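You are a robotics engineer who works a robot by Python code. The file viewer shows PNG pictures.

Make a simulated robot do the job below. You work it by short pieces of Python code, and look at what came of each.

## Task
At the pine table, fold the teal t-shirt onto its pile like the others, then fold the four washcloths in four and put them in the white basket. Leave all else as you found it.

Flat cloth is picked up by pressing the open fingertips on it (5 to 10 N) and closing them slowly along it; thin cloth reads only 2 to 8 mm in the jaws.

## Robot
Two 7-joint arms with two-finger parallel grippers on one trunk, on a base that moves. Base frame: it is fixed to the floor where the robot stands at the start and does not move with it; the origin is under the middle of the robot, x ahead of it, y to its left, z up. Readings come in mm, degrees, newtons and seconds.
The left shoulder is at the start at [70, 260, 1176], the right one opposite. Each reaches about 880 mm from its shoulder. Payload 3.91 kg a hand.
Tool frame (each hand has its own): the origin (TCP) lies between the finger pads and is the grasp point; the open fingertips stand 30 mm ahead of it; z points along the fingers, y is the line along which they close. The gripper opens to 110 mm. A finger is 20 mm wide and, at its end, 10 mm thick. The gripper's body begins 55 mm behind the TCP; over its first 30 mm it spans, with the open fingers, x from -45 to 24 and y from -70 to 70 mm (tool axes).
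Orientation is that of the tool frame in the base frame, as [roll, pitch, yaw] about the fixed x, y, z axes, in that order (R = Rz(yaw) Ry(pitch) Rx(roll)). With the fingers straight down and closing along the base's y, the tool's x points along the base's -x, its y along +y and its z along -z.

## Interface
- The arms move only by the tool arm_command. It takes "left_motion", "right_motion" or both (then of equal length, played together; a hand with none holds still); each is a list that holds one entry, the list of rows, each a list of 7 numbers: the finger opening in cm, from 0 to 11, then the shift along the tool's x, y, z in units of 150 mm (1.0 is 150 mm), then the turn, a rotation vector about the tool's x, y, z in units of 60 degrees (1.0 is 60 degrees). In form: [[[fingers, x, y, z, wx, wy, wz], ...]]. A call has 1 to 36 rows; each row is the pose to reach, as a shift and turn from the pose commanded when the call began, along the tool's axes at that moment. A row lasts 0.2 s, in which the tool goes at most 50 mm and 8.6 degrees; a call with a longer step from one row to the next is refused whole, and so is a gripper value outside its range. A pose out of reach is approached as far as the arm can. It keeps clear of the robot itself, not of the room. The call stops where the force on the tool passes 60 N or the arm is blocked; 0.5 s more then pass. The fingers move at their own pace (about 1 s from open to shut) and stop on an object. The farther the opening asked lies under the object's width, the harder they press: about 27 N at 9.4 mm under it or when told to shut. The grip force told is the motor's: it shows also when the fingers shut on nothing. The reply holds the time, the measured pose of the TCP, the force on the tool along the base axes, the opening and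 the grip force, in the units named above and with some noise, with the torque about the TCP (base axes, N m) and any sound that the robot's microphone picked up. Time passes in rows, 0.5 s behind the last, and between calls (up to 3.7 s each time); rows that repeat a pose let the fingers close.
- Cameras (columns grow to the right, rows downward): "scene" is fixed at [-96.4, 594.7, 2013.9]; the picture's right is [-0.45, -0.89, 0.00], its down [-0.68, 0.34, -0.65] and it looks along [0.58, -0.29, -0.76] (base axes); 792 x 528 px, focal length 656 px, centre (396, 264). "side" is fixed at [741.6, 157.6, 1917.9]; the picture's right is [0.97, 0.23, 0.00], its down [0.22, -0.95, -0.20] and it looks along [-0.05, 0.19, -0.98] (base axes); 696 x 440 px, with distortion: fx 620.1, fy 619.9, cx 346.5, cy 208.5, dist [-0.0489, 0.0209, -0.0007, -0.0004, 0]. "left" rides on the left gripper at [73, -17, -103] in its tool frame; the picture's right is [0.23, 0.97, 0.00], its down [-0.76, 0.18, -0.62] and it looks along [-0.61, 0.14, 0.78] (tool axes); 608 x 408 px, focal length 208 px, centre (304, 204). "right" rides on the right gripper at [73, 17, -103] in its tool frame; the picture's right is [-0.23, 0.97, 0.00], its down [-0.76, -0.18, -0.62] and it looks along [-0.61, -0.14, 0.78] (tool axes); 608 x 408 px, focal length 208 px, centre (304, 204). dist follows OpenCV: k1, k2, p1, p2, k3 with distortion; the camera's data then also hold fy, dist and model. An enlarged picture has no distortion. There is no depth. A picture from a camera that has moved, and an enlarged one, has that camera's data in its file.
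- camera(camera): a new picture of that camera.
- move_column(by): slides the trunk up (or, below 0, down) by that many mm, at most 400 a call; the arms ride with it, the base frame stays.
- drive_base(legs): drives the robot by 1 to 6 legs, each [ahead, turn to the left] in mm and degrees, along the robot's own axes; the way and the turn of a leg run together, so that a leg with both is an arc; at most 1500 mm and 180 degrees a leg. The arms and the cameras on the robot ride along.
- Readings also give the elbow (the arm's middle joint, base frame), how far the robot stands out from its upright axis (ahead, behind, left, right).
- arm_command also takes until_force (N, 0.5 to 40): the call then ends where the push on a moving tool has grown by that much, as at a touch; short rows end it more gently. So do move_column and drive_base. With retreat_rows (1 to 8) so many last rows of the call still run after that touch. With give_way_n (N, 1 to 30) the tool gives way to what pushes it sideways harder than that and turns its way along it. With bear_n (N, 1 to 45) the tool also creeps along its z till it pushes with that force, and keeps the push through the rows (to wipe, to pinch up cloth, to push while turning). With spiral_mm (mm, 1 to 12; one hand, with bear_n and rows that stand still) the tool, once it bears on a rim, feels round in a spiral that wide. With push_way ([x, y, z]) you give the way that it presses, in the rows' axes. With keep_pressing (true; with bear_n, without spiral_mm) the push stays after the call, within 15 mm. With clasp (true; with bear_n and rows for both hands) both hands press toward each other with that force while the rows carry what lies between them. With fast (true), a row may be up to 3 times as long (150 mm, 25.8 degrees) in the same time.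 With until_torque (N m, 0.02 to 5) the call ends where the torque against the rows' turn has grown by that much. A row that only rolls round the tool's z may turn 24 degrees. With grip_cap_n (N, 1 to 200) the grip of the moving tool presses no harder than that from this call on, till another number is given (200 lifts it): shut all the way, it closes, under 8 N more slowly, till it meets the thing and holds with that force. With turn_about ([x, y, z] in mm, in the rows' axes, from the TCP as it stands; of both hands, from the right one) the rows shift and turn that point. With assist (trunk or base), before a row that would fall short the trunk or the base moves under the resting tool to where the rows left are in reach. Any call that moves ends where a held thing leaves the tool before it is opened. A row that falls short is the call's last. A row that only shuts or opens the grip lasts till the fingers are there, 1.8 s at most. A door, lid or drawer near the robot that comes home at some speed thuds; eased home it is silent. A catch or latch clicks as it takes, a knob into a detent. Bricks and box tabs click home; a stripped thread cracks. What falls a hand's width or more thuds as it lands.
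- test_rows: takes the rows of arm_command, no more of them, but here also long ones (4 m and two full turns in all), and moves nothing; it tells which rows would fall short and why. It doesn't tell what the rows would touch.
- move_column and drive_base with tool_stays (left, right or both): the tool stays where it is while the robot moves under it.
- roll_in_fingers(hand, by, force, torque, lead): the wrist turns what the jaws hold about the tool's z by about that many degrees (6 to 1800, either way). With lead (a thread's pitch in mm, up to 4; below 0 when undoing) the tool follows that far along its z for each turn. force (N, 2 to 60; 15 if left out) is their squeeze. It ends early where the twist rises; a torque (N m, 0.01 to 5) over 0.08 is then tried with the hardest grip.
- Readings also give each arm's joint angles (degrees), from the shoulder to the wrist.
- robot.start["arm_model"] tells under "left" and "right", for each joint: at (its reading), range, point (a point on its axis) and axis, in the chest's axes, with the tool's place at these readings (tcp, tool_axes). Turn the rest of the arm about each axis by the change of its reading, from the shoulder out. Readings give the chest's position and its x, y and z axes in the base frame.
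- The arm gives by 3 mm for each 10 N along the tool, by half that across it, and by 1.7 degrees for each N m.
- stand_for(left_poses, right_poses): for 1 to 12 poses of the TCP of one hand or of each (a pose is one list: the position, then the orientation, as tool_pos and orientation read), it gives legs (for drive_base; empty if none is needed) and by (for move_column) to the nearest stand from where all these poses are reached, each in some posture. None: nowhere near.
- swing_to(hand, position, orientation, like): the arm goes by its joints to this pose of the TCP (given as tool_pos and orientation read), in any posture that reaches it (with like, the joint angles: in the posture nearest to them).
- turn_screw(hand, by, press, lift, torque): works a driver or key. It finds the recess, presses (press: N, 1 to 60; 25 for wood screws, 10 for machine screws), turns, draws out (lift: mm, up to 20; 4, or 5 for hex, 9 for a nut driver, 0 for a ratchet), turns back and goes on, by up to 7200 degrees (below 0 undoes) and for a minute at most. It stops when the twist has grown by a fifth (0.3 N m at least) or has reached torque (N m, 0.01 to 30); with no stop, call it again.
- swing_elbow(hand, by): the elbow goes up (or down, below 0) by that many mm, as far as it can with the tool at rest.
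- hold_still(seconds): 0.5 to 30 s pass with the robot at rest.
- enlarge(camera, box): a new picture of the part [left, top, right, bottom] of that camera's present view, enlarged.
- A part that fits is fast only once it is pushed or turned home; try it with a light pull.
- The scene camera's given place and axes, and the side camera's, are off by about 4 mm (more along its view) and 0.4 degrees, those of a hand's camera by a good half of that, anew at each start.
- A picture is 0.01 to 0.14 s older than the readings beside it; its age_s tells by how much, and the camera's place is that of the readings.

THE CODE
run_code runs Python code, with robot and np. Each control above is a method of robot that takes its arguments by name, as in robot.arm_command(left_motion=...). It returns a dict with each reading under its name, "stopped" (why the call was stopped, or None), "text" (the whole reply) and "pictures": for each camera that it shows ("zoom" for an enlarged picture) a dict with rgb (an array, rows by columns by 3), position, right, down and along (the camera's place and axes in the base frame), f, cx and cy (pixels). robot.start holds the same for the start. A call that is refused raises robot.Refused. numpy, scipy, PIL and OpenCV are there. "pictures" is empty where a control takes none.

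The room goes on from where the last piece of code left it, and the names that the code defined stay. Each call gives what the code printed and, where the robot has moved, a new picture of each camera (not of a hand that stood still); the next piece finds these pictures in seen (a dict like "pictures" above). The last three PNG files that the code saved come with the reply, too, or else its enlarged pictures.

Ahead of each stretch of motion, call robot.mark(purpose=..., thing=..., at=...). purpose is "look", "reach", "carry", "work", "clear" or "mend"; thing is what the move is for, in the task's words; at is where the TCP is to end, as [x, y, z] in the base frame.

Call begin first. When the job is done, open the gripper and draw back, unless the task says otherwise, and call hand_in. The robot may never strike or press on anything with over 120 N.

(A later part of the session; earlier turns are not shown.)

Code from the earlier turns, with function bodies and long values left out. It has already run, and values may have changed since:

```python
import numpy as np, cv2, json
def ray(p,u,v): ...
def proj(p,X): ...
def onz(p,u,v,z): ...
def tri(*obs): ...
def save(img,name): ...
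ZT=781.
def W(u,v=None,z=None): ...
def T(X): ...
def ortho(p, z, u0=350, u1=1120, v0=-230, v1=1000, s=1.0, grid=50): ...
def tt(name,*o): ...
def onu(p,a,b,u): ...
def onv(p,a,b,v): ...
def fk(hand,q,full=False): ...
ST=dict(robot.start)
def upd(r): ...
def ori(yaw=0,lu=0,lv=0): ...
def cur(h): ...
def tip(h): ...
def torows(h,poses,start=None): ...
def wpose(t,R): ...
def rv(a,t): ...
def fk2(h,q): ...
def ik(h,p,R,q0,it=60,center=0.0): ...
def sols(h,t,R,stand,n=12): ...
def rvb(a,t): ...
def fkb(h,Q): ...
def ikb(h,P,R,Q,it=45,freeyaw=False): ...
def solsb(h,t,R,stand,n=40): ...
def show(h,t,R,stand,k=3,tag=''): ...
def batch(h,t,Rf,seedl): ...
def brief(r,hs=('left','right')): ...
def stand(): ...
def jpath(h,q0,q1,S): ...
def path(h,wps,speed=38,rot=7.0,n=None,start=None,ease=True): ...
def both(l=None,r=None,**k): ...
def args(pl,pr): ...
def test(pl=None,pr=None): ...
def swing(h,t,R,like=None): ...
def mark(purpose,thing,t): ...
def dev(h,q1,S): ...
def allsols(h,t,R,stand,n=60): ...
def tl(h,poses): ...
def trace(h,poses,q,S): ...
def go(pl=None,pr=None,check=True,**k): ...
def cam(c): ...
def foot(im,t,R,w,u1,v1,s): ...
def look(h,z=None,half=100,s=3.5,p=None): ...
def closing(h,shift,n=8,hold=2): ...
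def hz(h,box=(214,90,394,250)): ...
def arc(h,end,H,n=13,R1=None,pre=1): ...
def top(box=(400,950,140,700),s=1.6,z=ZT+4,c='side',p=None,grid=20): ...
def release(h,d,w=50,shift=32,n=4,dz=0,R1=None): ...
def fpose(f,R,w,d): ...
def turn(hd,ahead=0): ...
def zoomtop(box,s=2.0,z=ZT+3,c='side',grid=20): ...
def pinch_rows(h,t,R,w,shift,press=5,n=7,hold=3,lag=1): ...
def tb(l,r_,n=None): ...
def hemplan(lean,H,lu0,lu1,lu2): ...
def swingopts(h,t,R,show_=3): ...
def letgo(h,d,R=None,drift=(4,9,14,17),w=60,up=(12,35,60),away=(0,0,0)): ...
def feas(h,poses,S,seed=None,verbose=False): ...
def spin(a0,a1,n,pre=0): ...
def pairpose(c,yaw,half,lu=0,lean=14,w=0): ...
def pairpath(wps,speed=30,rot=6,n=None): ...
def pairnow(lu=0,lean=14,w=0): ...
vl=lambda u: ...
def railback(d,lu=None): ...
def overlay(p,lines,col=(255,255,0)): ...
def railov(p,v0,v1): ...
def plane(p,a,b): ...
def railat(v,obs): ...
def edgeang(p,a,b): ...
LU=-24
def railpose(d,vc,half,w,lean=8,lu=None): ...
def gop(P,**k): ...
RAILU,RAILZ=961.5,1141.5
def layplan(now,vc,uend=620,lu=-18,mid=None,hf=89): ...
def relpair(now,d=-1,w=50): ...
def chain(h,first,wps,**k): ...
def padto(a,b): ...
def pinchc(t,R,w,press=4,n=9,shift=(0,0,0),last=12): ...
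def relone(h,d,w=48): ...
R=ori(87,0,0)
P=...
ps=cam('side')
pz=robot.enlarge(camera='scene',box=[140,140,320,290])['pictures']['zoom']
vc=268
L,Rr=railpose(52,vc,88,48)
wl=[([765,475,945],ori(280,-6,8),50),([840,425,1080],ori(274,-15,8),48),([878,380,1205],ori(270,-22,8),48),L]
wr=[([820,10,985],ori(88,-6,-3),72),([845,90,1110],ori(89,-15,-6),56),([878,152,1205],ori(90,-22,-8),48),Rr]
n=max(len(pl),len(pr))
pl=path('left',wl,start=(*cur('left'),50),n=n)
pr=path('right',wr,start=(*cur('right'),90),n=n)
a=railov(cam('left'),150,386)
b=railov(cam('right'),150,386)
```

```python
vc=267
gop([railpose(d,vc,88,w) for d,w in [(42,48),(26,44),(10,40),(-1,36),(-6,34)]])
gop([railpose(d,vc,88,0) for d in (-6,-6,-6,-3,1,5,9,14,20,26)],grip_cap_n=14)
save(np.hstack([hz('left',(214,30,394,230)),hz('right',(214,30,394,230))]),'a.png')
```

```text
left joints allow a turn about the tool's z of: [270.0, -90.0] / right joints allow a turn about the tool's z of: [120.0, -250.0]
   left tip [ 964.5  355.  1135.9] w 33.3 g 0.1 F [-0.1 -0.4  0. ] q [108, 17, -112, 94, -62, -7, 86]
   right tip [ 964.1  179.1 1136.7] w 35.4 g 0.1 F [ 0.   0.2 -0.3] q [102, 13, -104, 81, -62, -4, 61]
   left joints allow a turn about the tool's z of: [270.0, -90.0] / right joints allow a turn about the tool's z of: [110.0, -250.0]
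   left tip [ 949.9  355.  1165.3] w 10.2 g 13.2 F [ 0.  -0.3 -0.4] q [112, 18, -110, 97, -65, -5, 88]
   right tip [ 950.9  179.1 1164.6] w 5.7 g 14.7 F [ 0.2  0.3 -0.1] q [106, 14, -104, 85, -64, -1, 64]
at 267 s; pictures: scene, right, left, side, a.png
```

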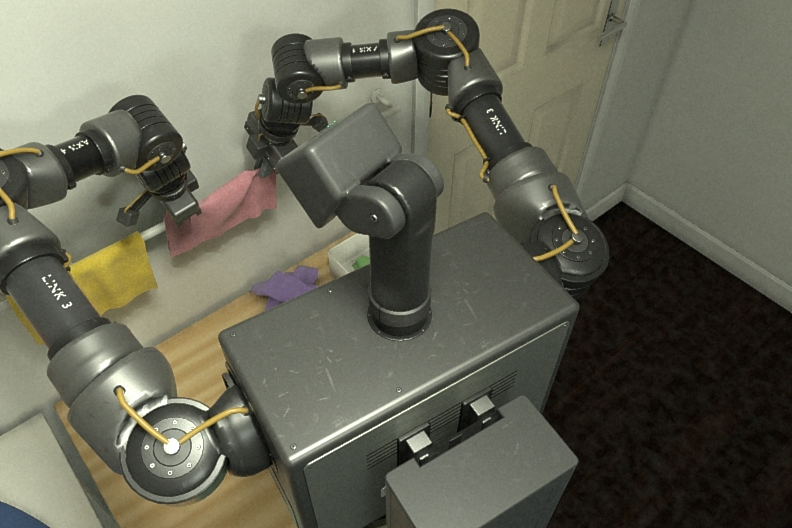

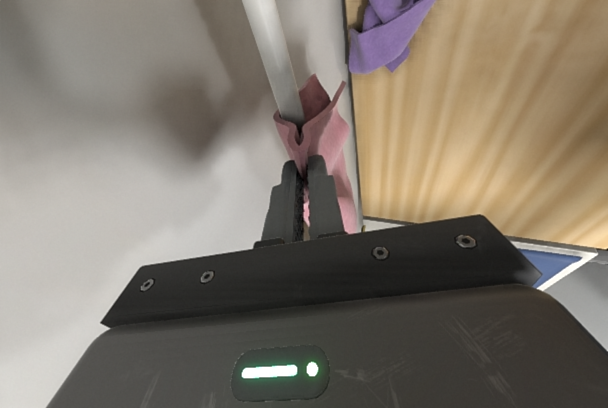

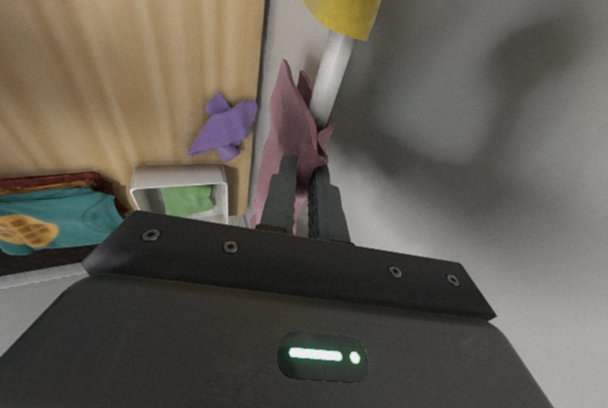

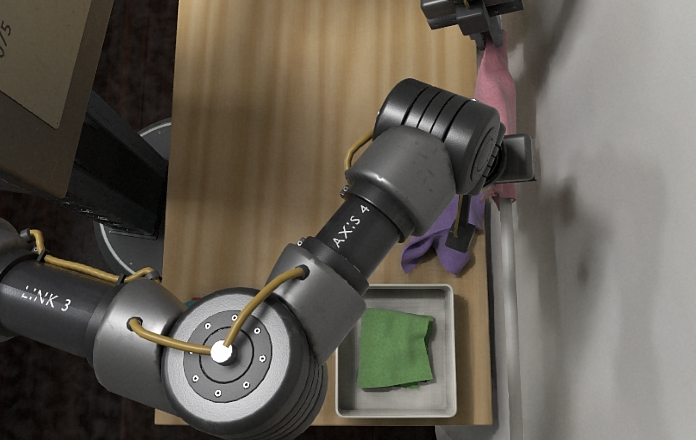

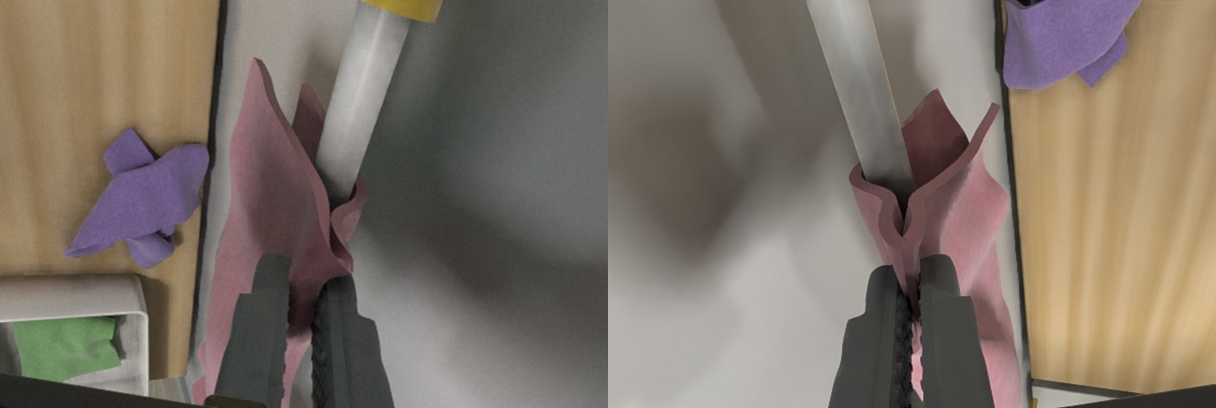

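```python
now=pairnow(LU,8,0);print(np.round(now,1))
pl,pr=pairpath(layplan(now,232,uend=620),speed=30)
print(len(pl))
mark('carry','pink washcloth',[620,232,799])
go(pl,pr,grip_cap_n=200)
save(top(box=(540,860,60,400),s=2.6),'a.png')
save(np.hstack([look('left',half=150,s=2),look('right',half=150,s=2)]),'b.png')
```

```text
[ 9.504e+02  2.671e+02  1.165e+03  3.000e-01  8.790e+01 -2.400e+01
  8.000e+00  0.000e+00]
25
   left joints allow a turn about the tool's z of: [310.0, -60.0] / right joints allow a turn about the tool's z of: [270.0, -240.0]
   left tip [617.1 320.2 801.8] w 8.4 g 21.6 F [ 0.2 -0.6  0. ] q [62, -5, -128, 108, -69, -56, 126]
   right tip [620.1 142.2 800. ] w 4.8 g 26.8 F [0.1 0.1 0.4] q [60, 29, -124, 117, -30, -56, 53]
at 273 s; pictures: scene, right, left, side, a.png, b.png
```

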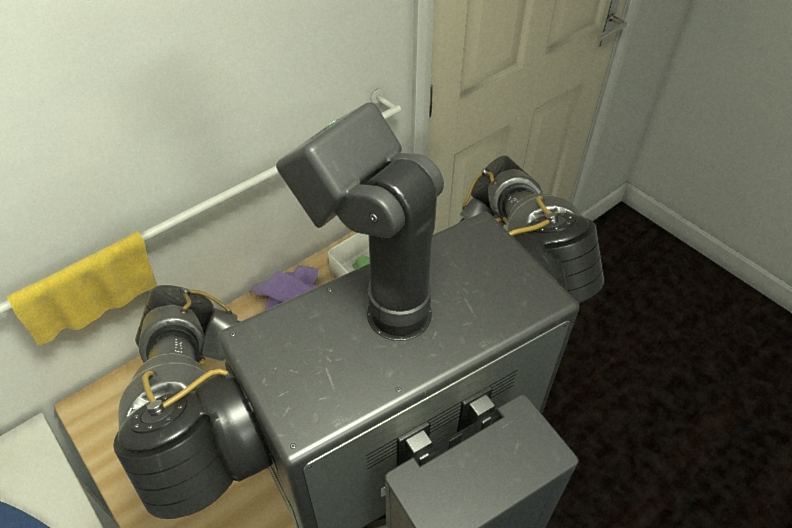

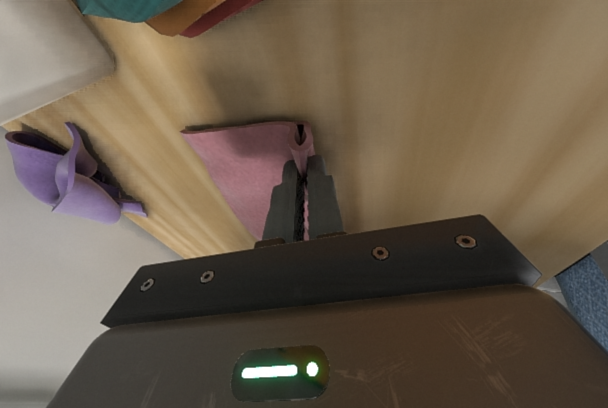

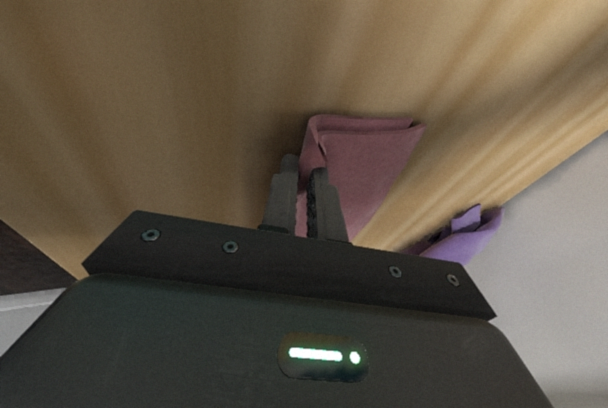

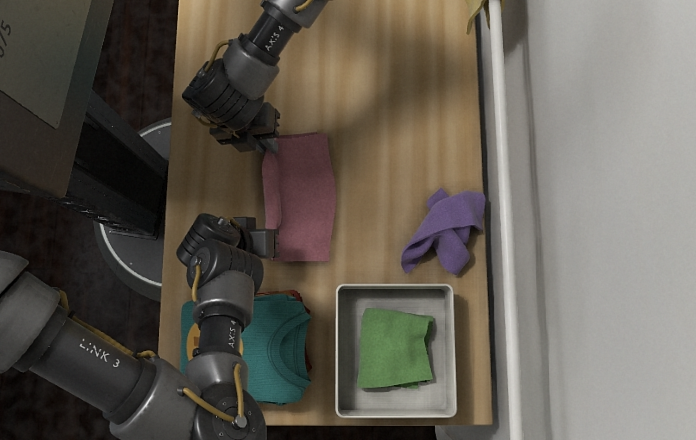

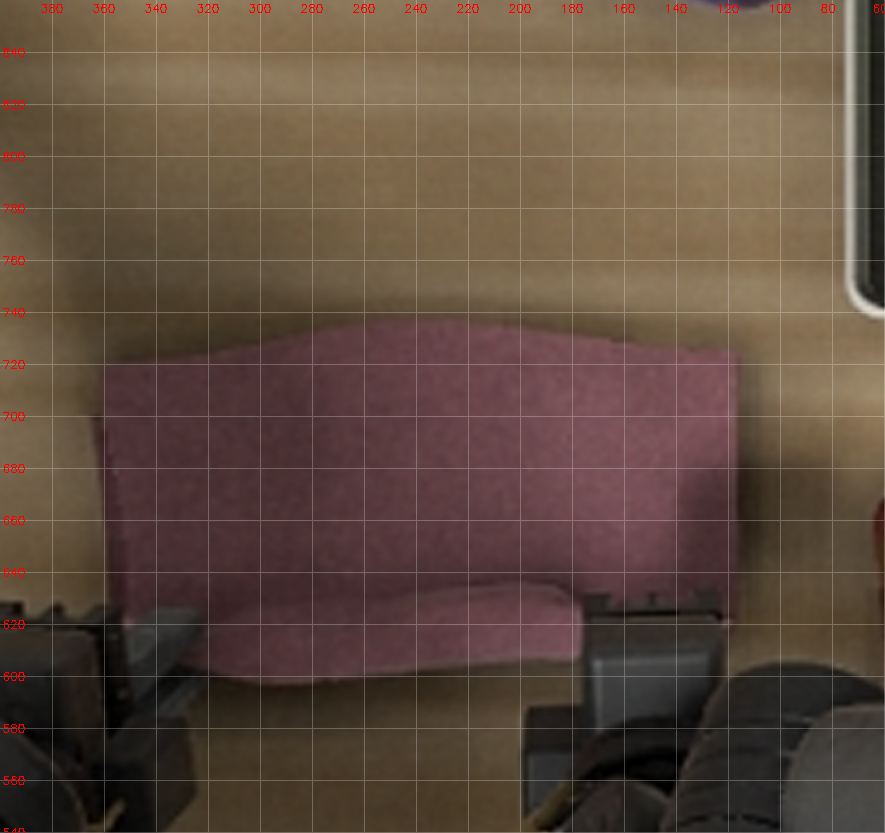

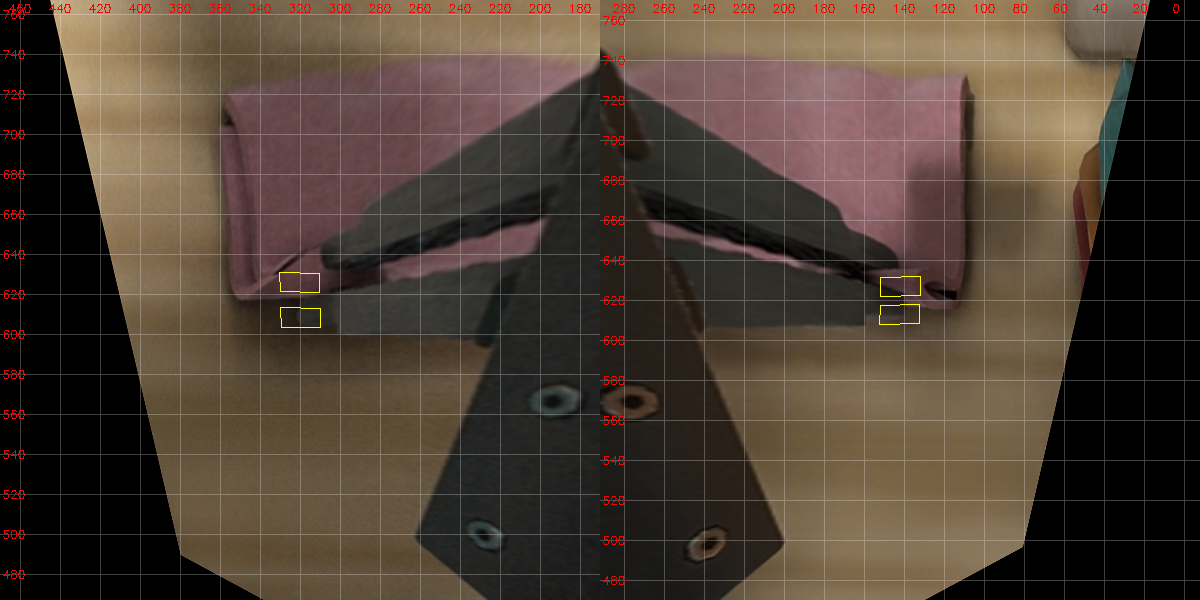

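```python
now=pairnow(-18,8,0)
P=relpair(now,d=-1,w=50)
pl=[p[0] for p in P];pr=[p[1] for p in P]
wl=[([650,400,890],ori(274,-10,6),50),([735,520,925],ori(280,-4,6),50)]
wr=[([630,135,868],ori(125,-10,-4),46),([660,128,850],ori(180,0,0),44)]
a=chain('left',pl,wl);b=chain('right',pr,wr);n=max(len(a),len(b))-len(pl)
a=chain('left',pl,wl,n=n);b=chain('right',pr,wr,n=n)
mark('clear','pink washcloth',[660,128,850])
go(a,b)
save(top(box=(540,860,60,400),s=2.6),'a.png')
save(look('right',z=ZT+6,half=150,s=2.6),'b.png')
```

```text
left joints allow a turn about the tool's z of: [270.0, -70.0] / right joints allow a turn about the tool's z of: [180.0, -170.0]
   left tip [735.  519.4 926.1] w 50.1 g 0.0 F [-0.1 -0.3 -0.2] q [87, 40, -122, 125, -56, -25, 97]
   right tip [659.6 128.1 849.7] w 44.4 g 0.0 F [-0.1  0.1  0.1] q [79, 16, -127, 110, -55, -23, -8]
at 278 s; pictures: scene, right, left, side, a.png, b.png
```

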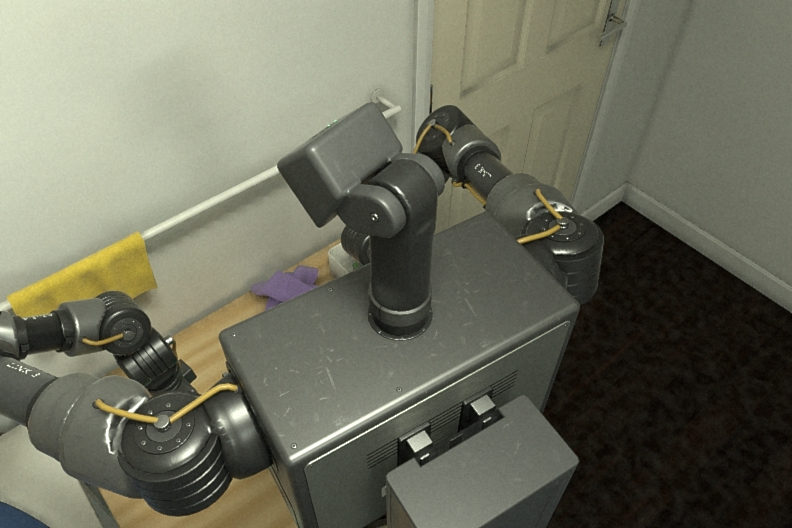

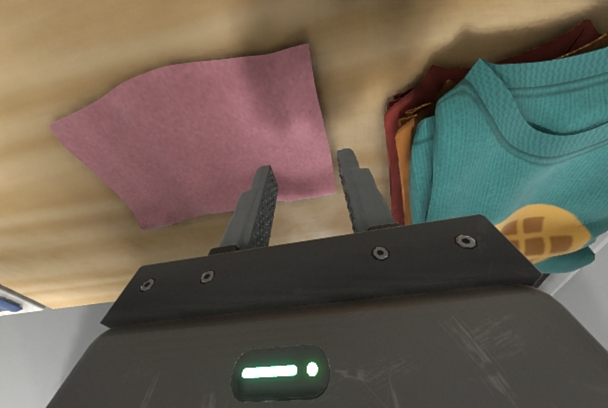

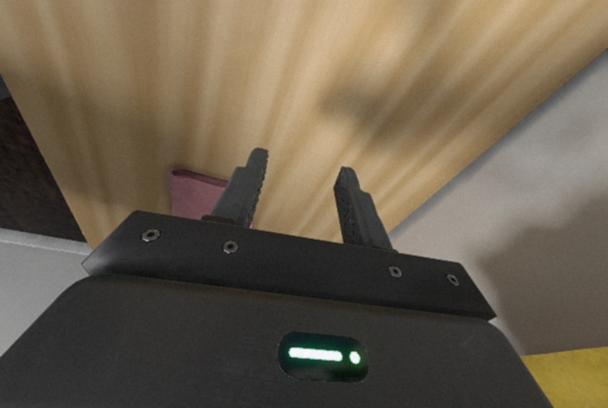

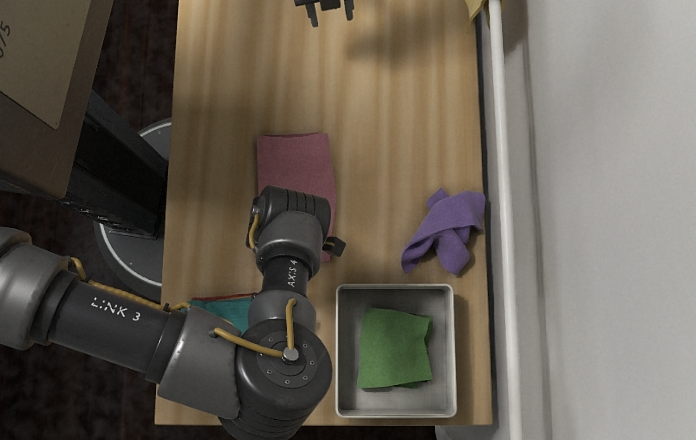

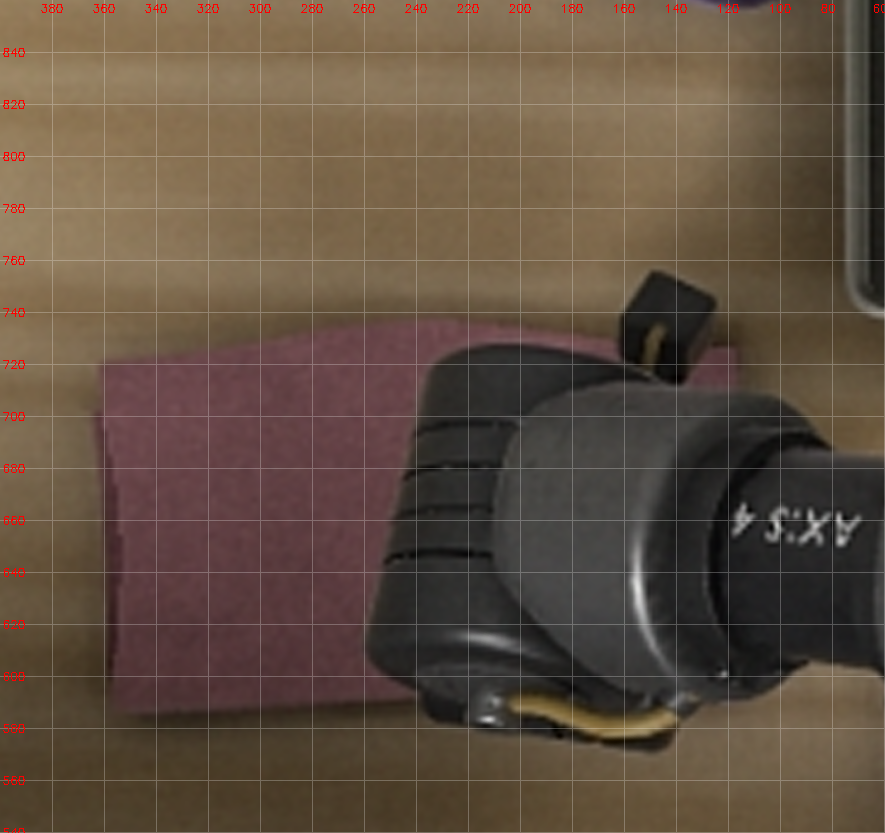

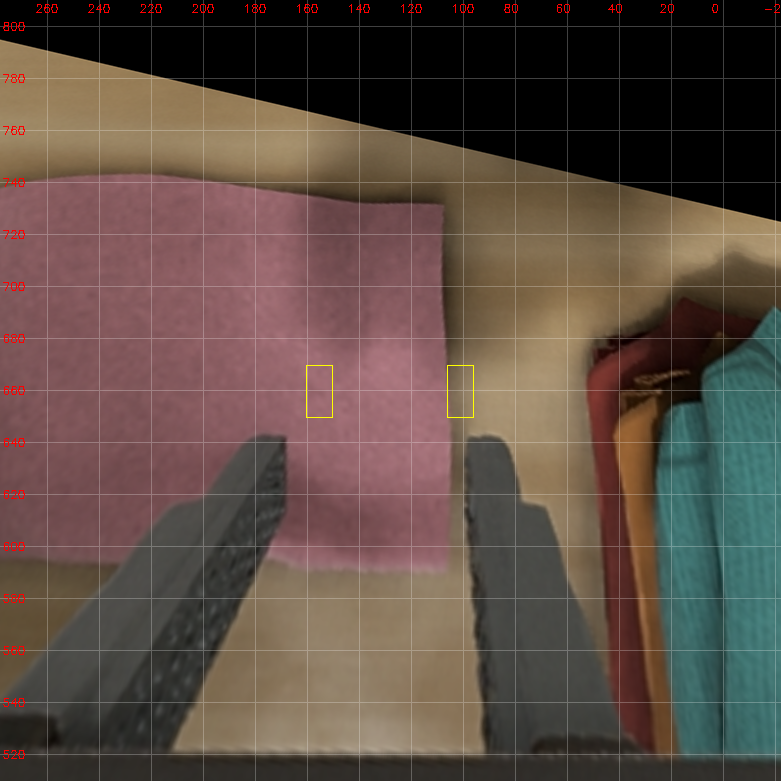

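```python
R=ori(180,0,-6);t=np.array([660,126,790.])
mark('reach','pink washcloth',t)
go(None,path('right',[(t,R,44)],speed=22,start=(*cur('right'),44)))
go(None,pinchc(t,R,44,press=3,n=6,shift=(0,18,1),last=12),bear_n=8)
save(hz('right',(214,50,394,230)),'a.png')
```

```text
right joints allow a turn about the tool's z of: [210.0, -150.0]
   right tip [659.8 126.3 789.4] w 44.4 g 0.0 F [0.  0.1 0. ] q [70, 22, -124, 101, -45, -23, -26]
   right joints allow a turn about the tool's z of: [210.0, -160.0]
   right tip [660.9 144.7 784.7] w 7.8 g 26.1 F [-0.8 -2.2  7.5] q [69, 19, -124, 100, -46, -24, -24]
at 282 s; pictures: scene, right, side, a.png
```

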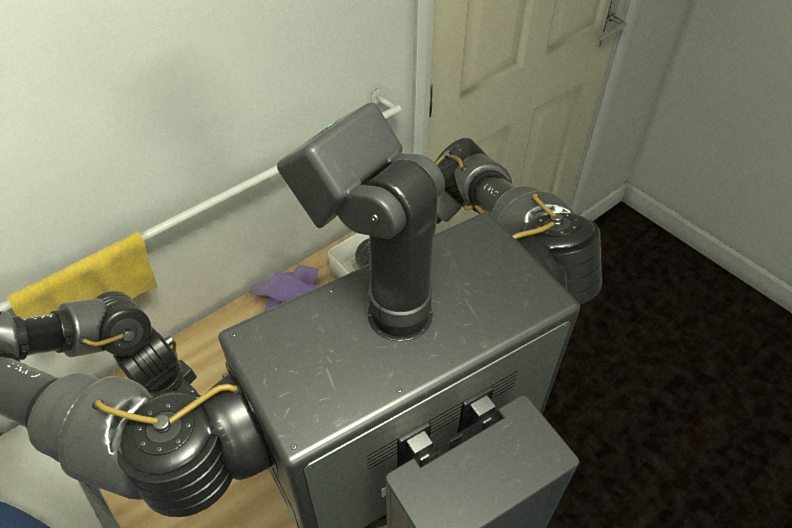

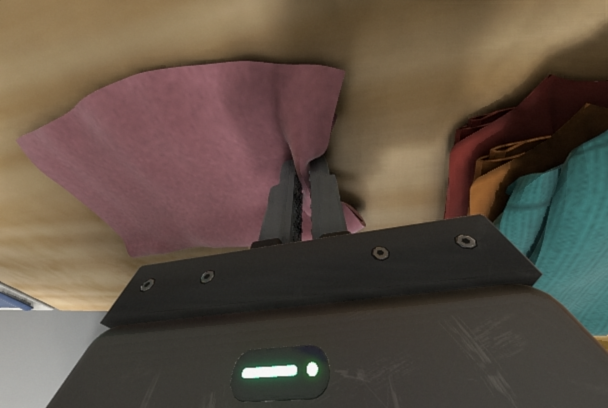

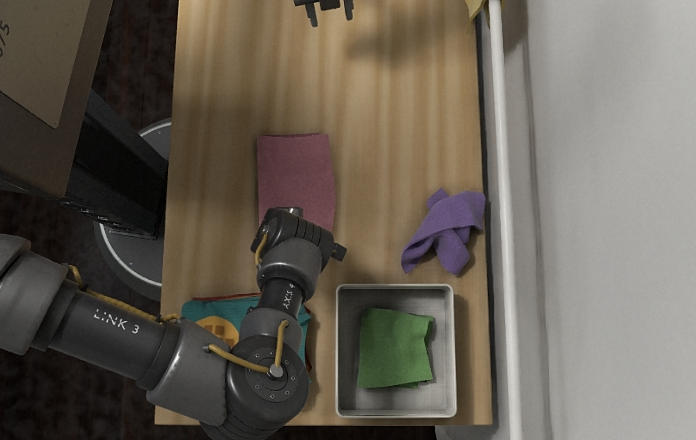

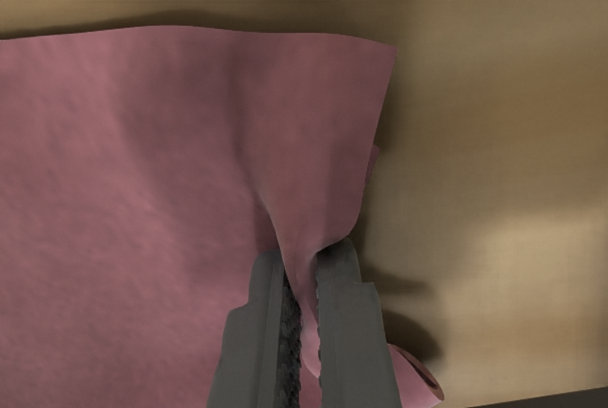

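```python
for lv in (14,10,6,2,-2):
    A=arc('right',[657,308,808],72,n=14,R1=ori(180,0,lv),pre=0)
    r=robot.test_rows(**args(None,A))
    if 'every row is in reach' in r['text']: break
print(lv,r['text'][:80])
mark('work','pink washcloth',A[-1][0])
go(None,A[:6])
save(hz('right',(154,30,434,250)),'a.png')
save(robot.enlarge(camera='left',box=[100,120,300,260])['pictures']['zoom']['rgb'],'b.png')
```

```text
14 every row is in reach
   right joints allow a turn about the tool's z of: [170.0, -180.0]
   right tip [659.2 206.7 860.6] w 7.2 g 24.7 F [-0.6  0.5  0.4] q [76, 4, -119, 106, -67, -21, 3]
at 284 s; pictures: scene, right, side, a.png, b.png
```

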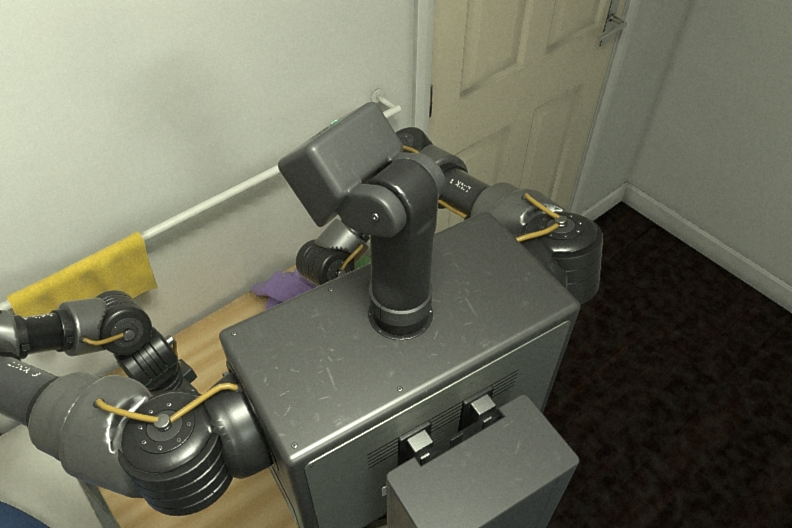

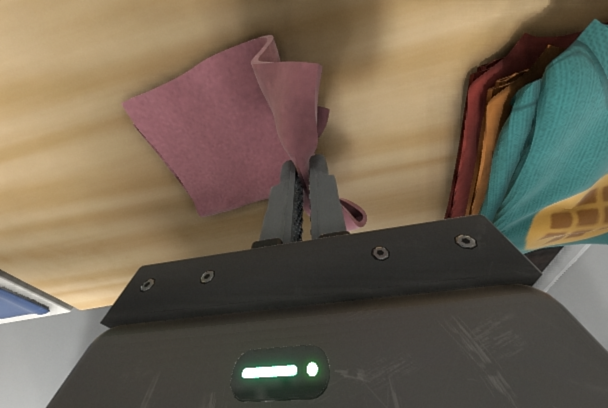

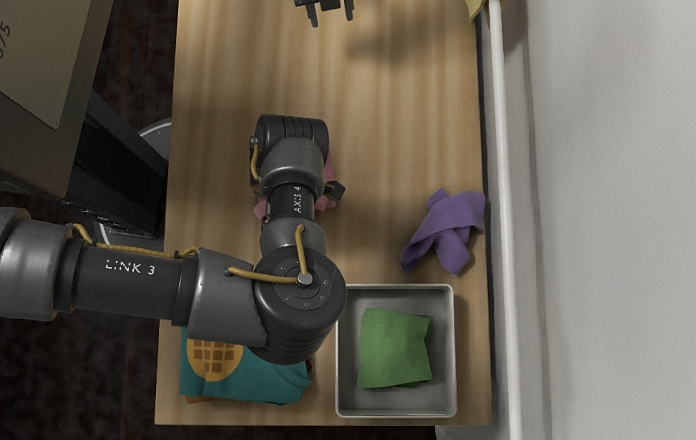

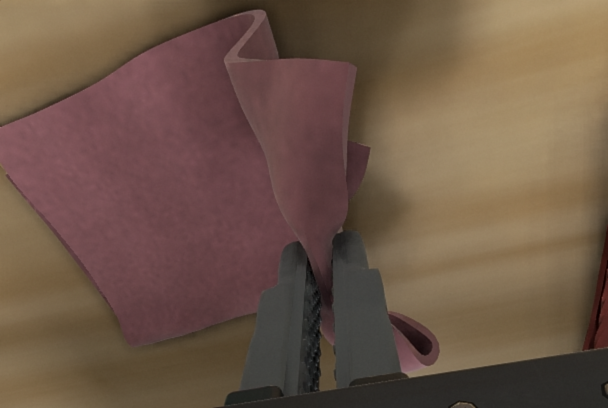

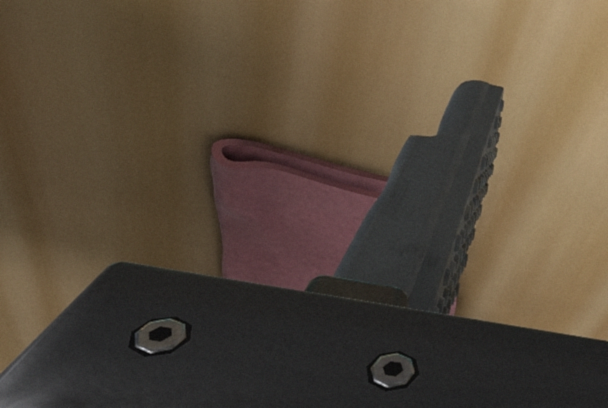

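```python
go(None,A[6:])
save(hz('right',(184,10,464,260)),'a.png')
save(look('right',z=ZT+10,half=150,s=2.6),'b.png')
save(robot.enlarge(camera='left',box=[100,120,300,260])['pictures']['zoom']['rgb'],'c.png')
```

```text
right joints allow a turn about the tool's z of: [170.0, -170.0]
   right tip [656.  308.1 807.6] w 6.9 g 24.2 F [0.  0.2 0.4] q [68, -21, -125, 75, -73, -13, 3]
at 286 s; pictures: scene, right, side, a.png, b.png, c.png
```

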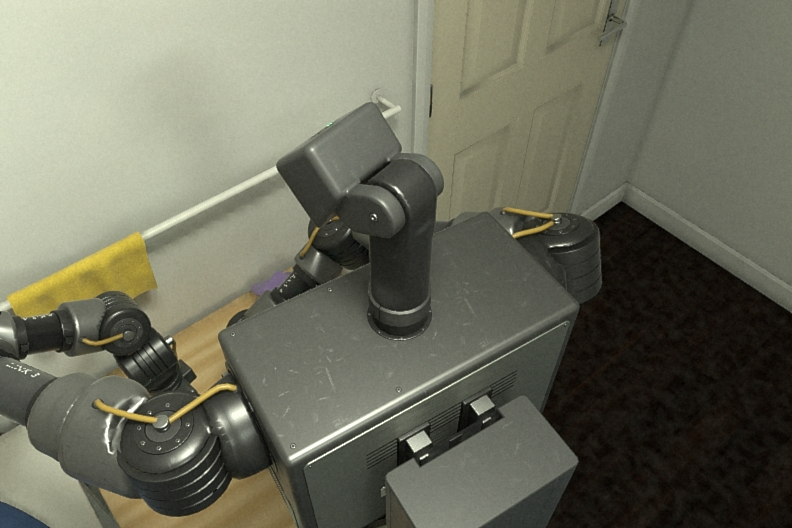

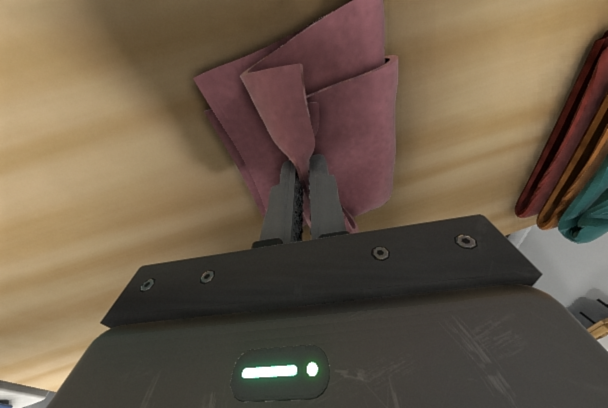

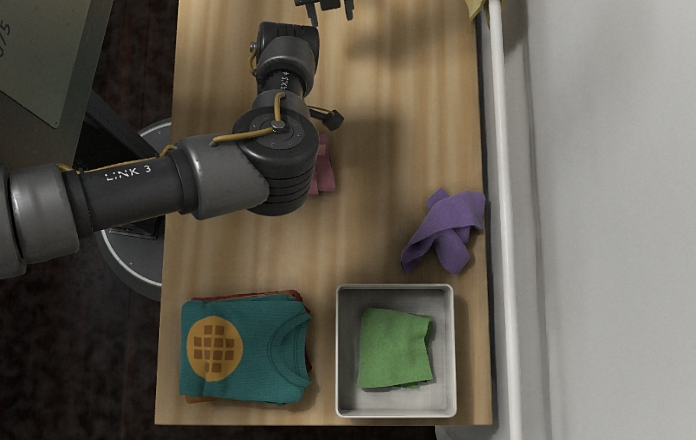

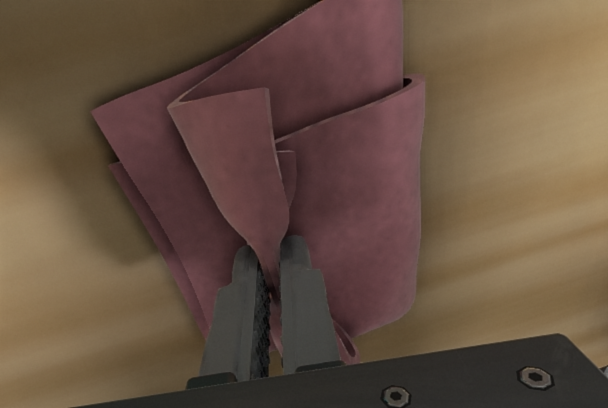

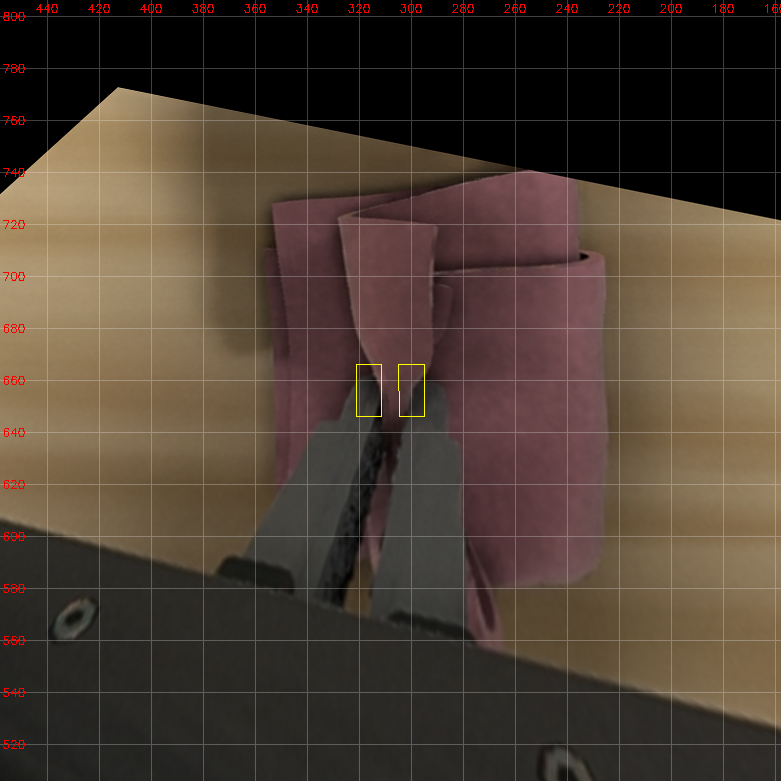

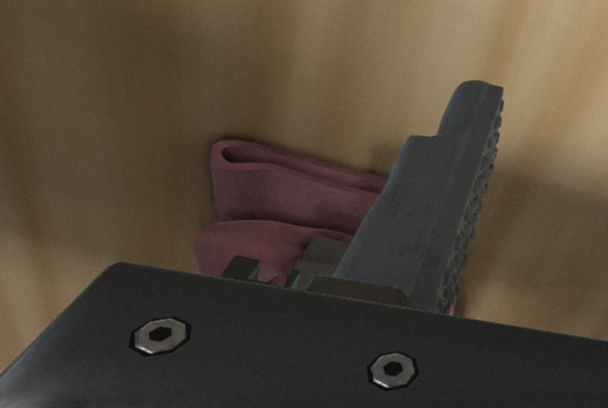

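```python
t=tip('right');d=np.array([0,1.,0])
P=[(t+d*a+[0,0,b],ori(180,0,lv),w) for a,b,w,lv in [(3,2,0,13),(7,3,16,11),(13,3,28,9),(19,3,40,7),(24,4,50,5),(27,9,56,4),(25,26,62,3),(14,46,70,2),(-6,54,80,0),(-16,52,86,0)]]
mark('clear','pink washcloth',P[-1][0])
go(None,P)
save(hz('right',(184,0,464,250)),'a.png')
save(look('right',z=ZT+12,half=130,s=3),'b.png')
```

```text
right joints allow a turn about the tool's z of: [170.0, -190.0]
   right tip [656.2 292.1 860.1] w 85.8 g 0.1 F [-0.3  0.4  0. ] q [74, -6, -116, 98, -69, -19, 5]
at 288 s; pictures: scene, right, side, a.png, b.png
```

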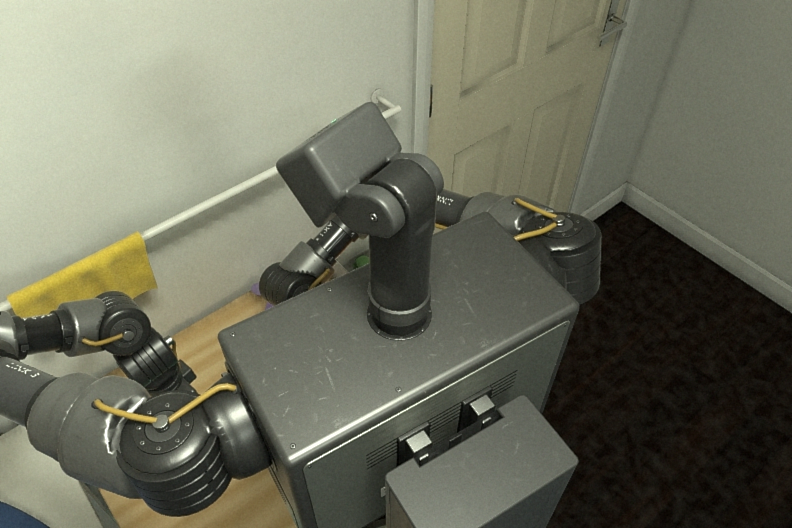

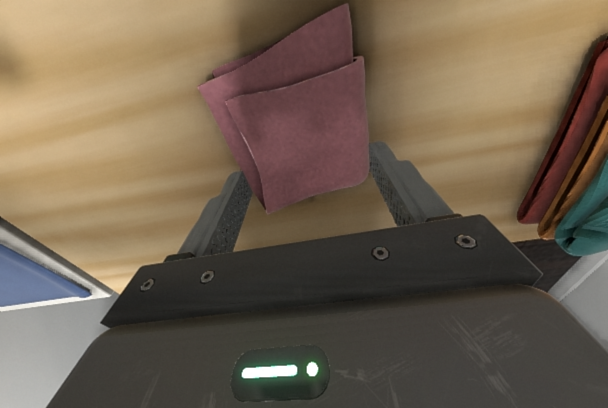

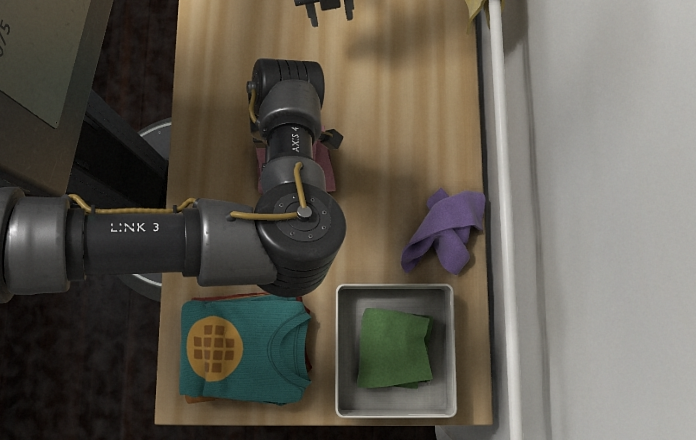

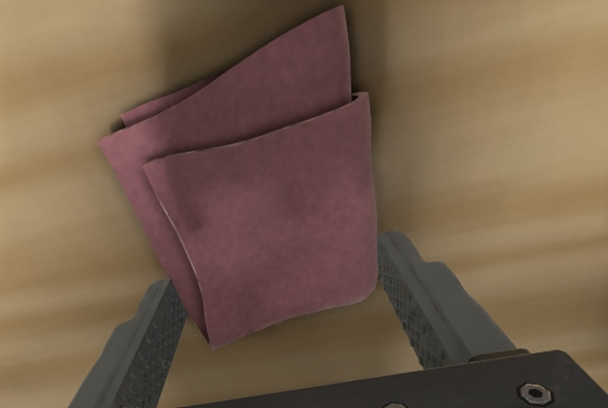

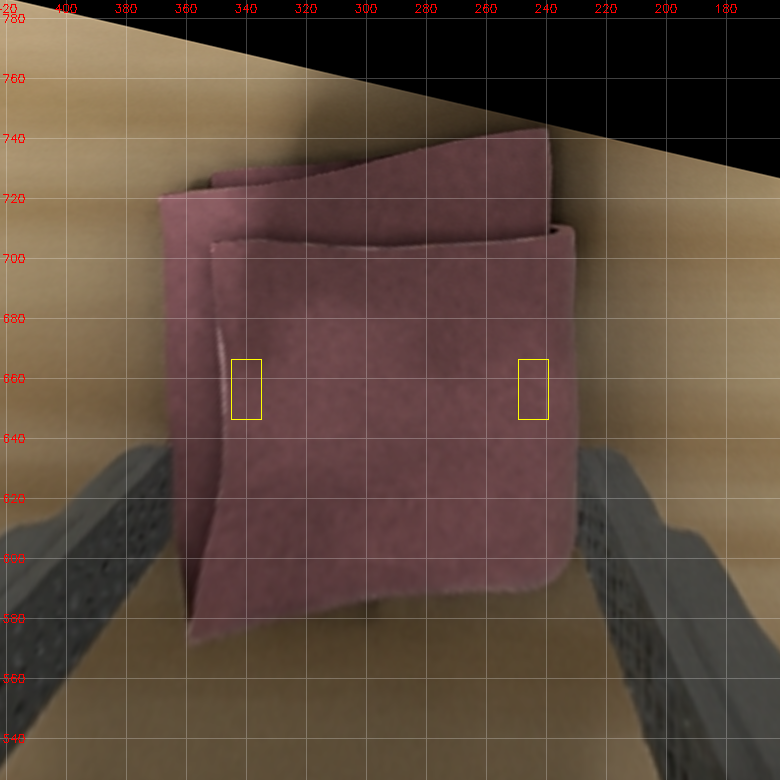

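```python
R=ori(180,0,0);t=np.array([654,291,802.])
mark('reach','pink washcloth',t)
go(None,path('right',[(t,R,88)],speed=24,start=(*cur('right'),86)))
go(None,pinchc(t,R,88,press=3,n=10,last=20),bear_n=8)
save(hz('right',(204,20,424,220)),'a.png')
if ST['right_width']>17:
    R2=ori(88,0,0)
    mark('carry','pink washcloth',[828,-43,818])
    go(None,path('right',[([657,287,868],R,0),([735,160,940],ori(138,0,0),0),([835,-10,945],ori(95,0,0),0),([858,-43,900],R2,0),([860,-43,868],R2,0),([850,-43,843],R2,0),([828,-43,824],R2,0)],speed=30))
    save(hz('right',(184,20,424,240)),'b.png')
```

```text
right joints allow a turn about the tool's z of: [180.0, -180.0]
   right tip [654.4 291.1 801.6] w 85.8 g 0.0 F [-0.2  0.3  0.2] q [67, -6, -120, 89, -62, -22, -3]
   right joints allow a turn about the tool's z of: [190.0, -180.0]
   right tip [653.4 291.6 792. ] w 19.2 g 24.3 F [ 0.6 -0.1  8.4] q [66, -6, -120, 88, -61, -23, -5]
   right joints allow a turn about the tool's z of: [160.0, -220.0]
   right tip [828.7 -43.5 823.4] w 18.3 g 21.7 F [0.6 0.2 2.1] q [72, 26, -110, 63, -58, -3, 32]
at 301 s; pictures: scene, right, side, a.png, b.png
```

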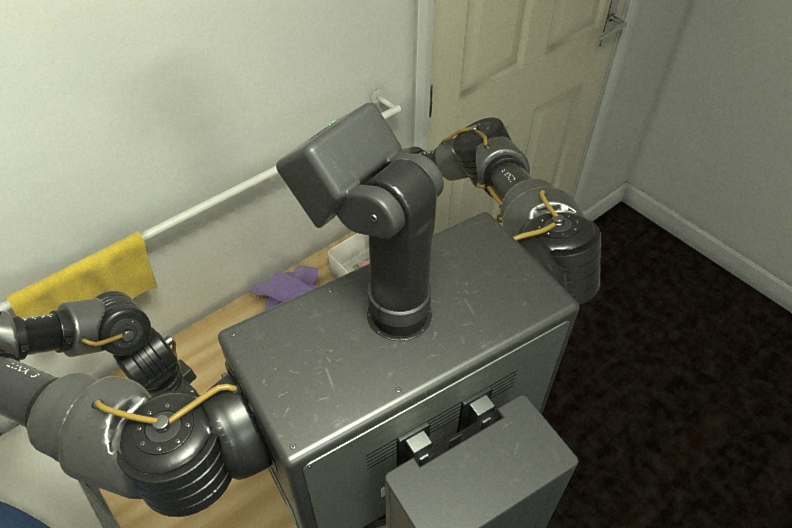

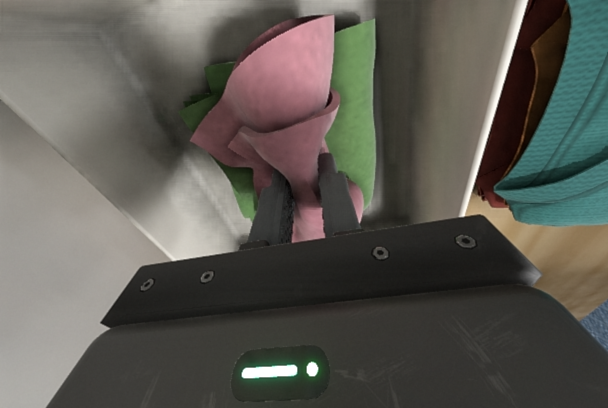

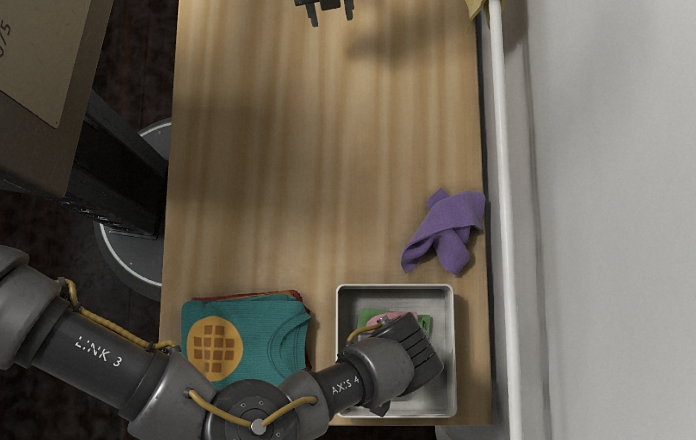

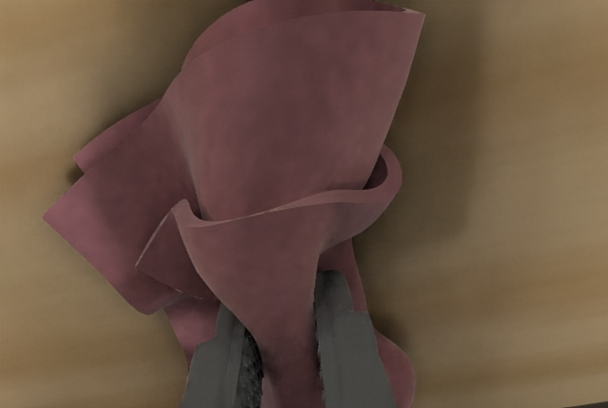

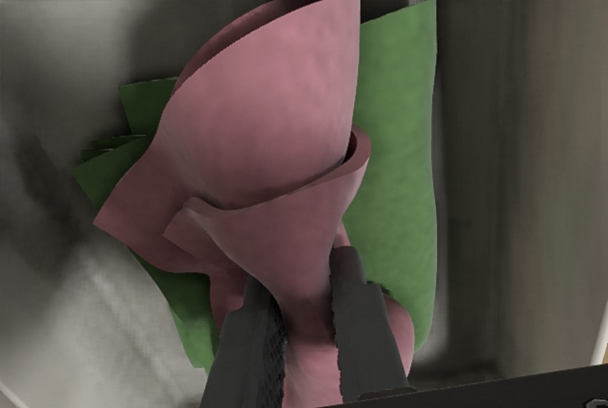

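```python
R=ori(88,0,0)
P=[([828,-43,820],R,0),([828,-43,819],R,24)]+[([828+i*.7,-43,818],R,w) for i,w in enumerate([36,48,60,72,84,94,98])]+[([832,-43,826],R,98),([832,-43,846],R,98),([830,-43,876],R,94),([826,-36,902],R,88)]
mark('clear','pink washcloth',P[-1][0])
go(None,P)
save(look('right',z=812,half=120,s=3.2),'a.png')
save(hz('right',(184,0,444,220)),'b.png')
```

```text
right joints allow a turn about the tool's z of: [140.0, -230.0]
   right tip [825.7 -36.4 901.8] w 88.5 g 0.0 F [0.1 0.4 0. ] q [79, 31, -106, 76, -67, -4, 39]
at 305 s; pictures: scene, right, side, a.png, b.png
```

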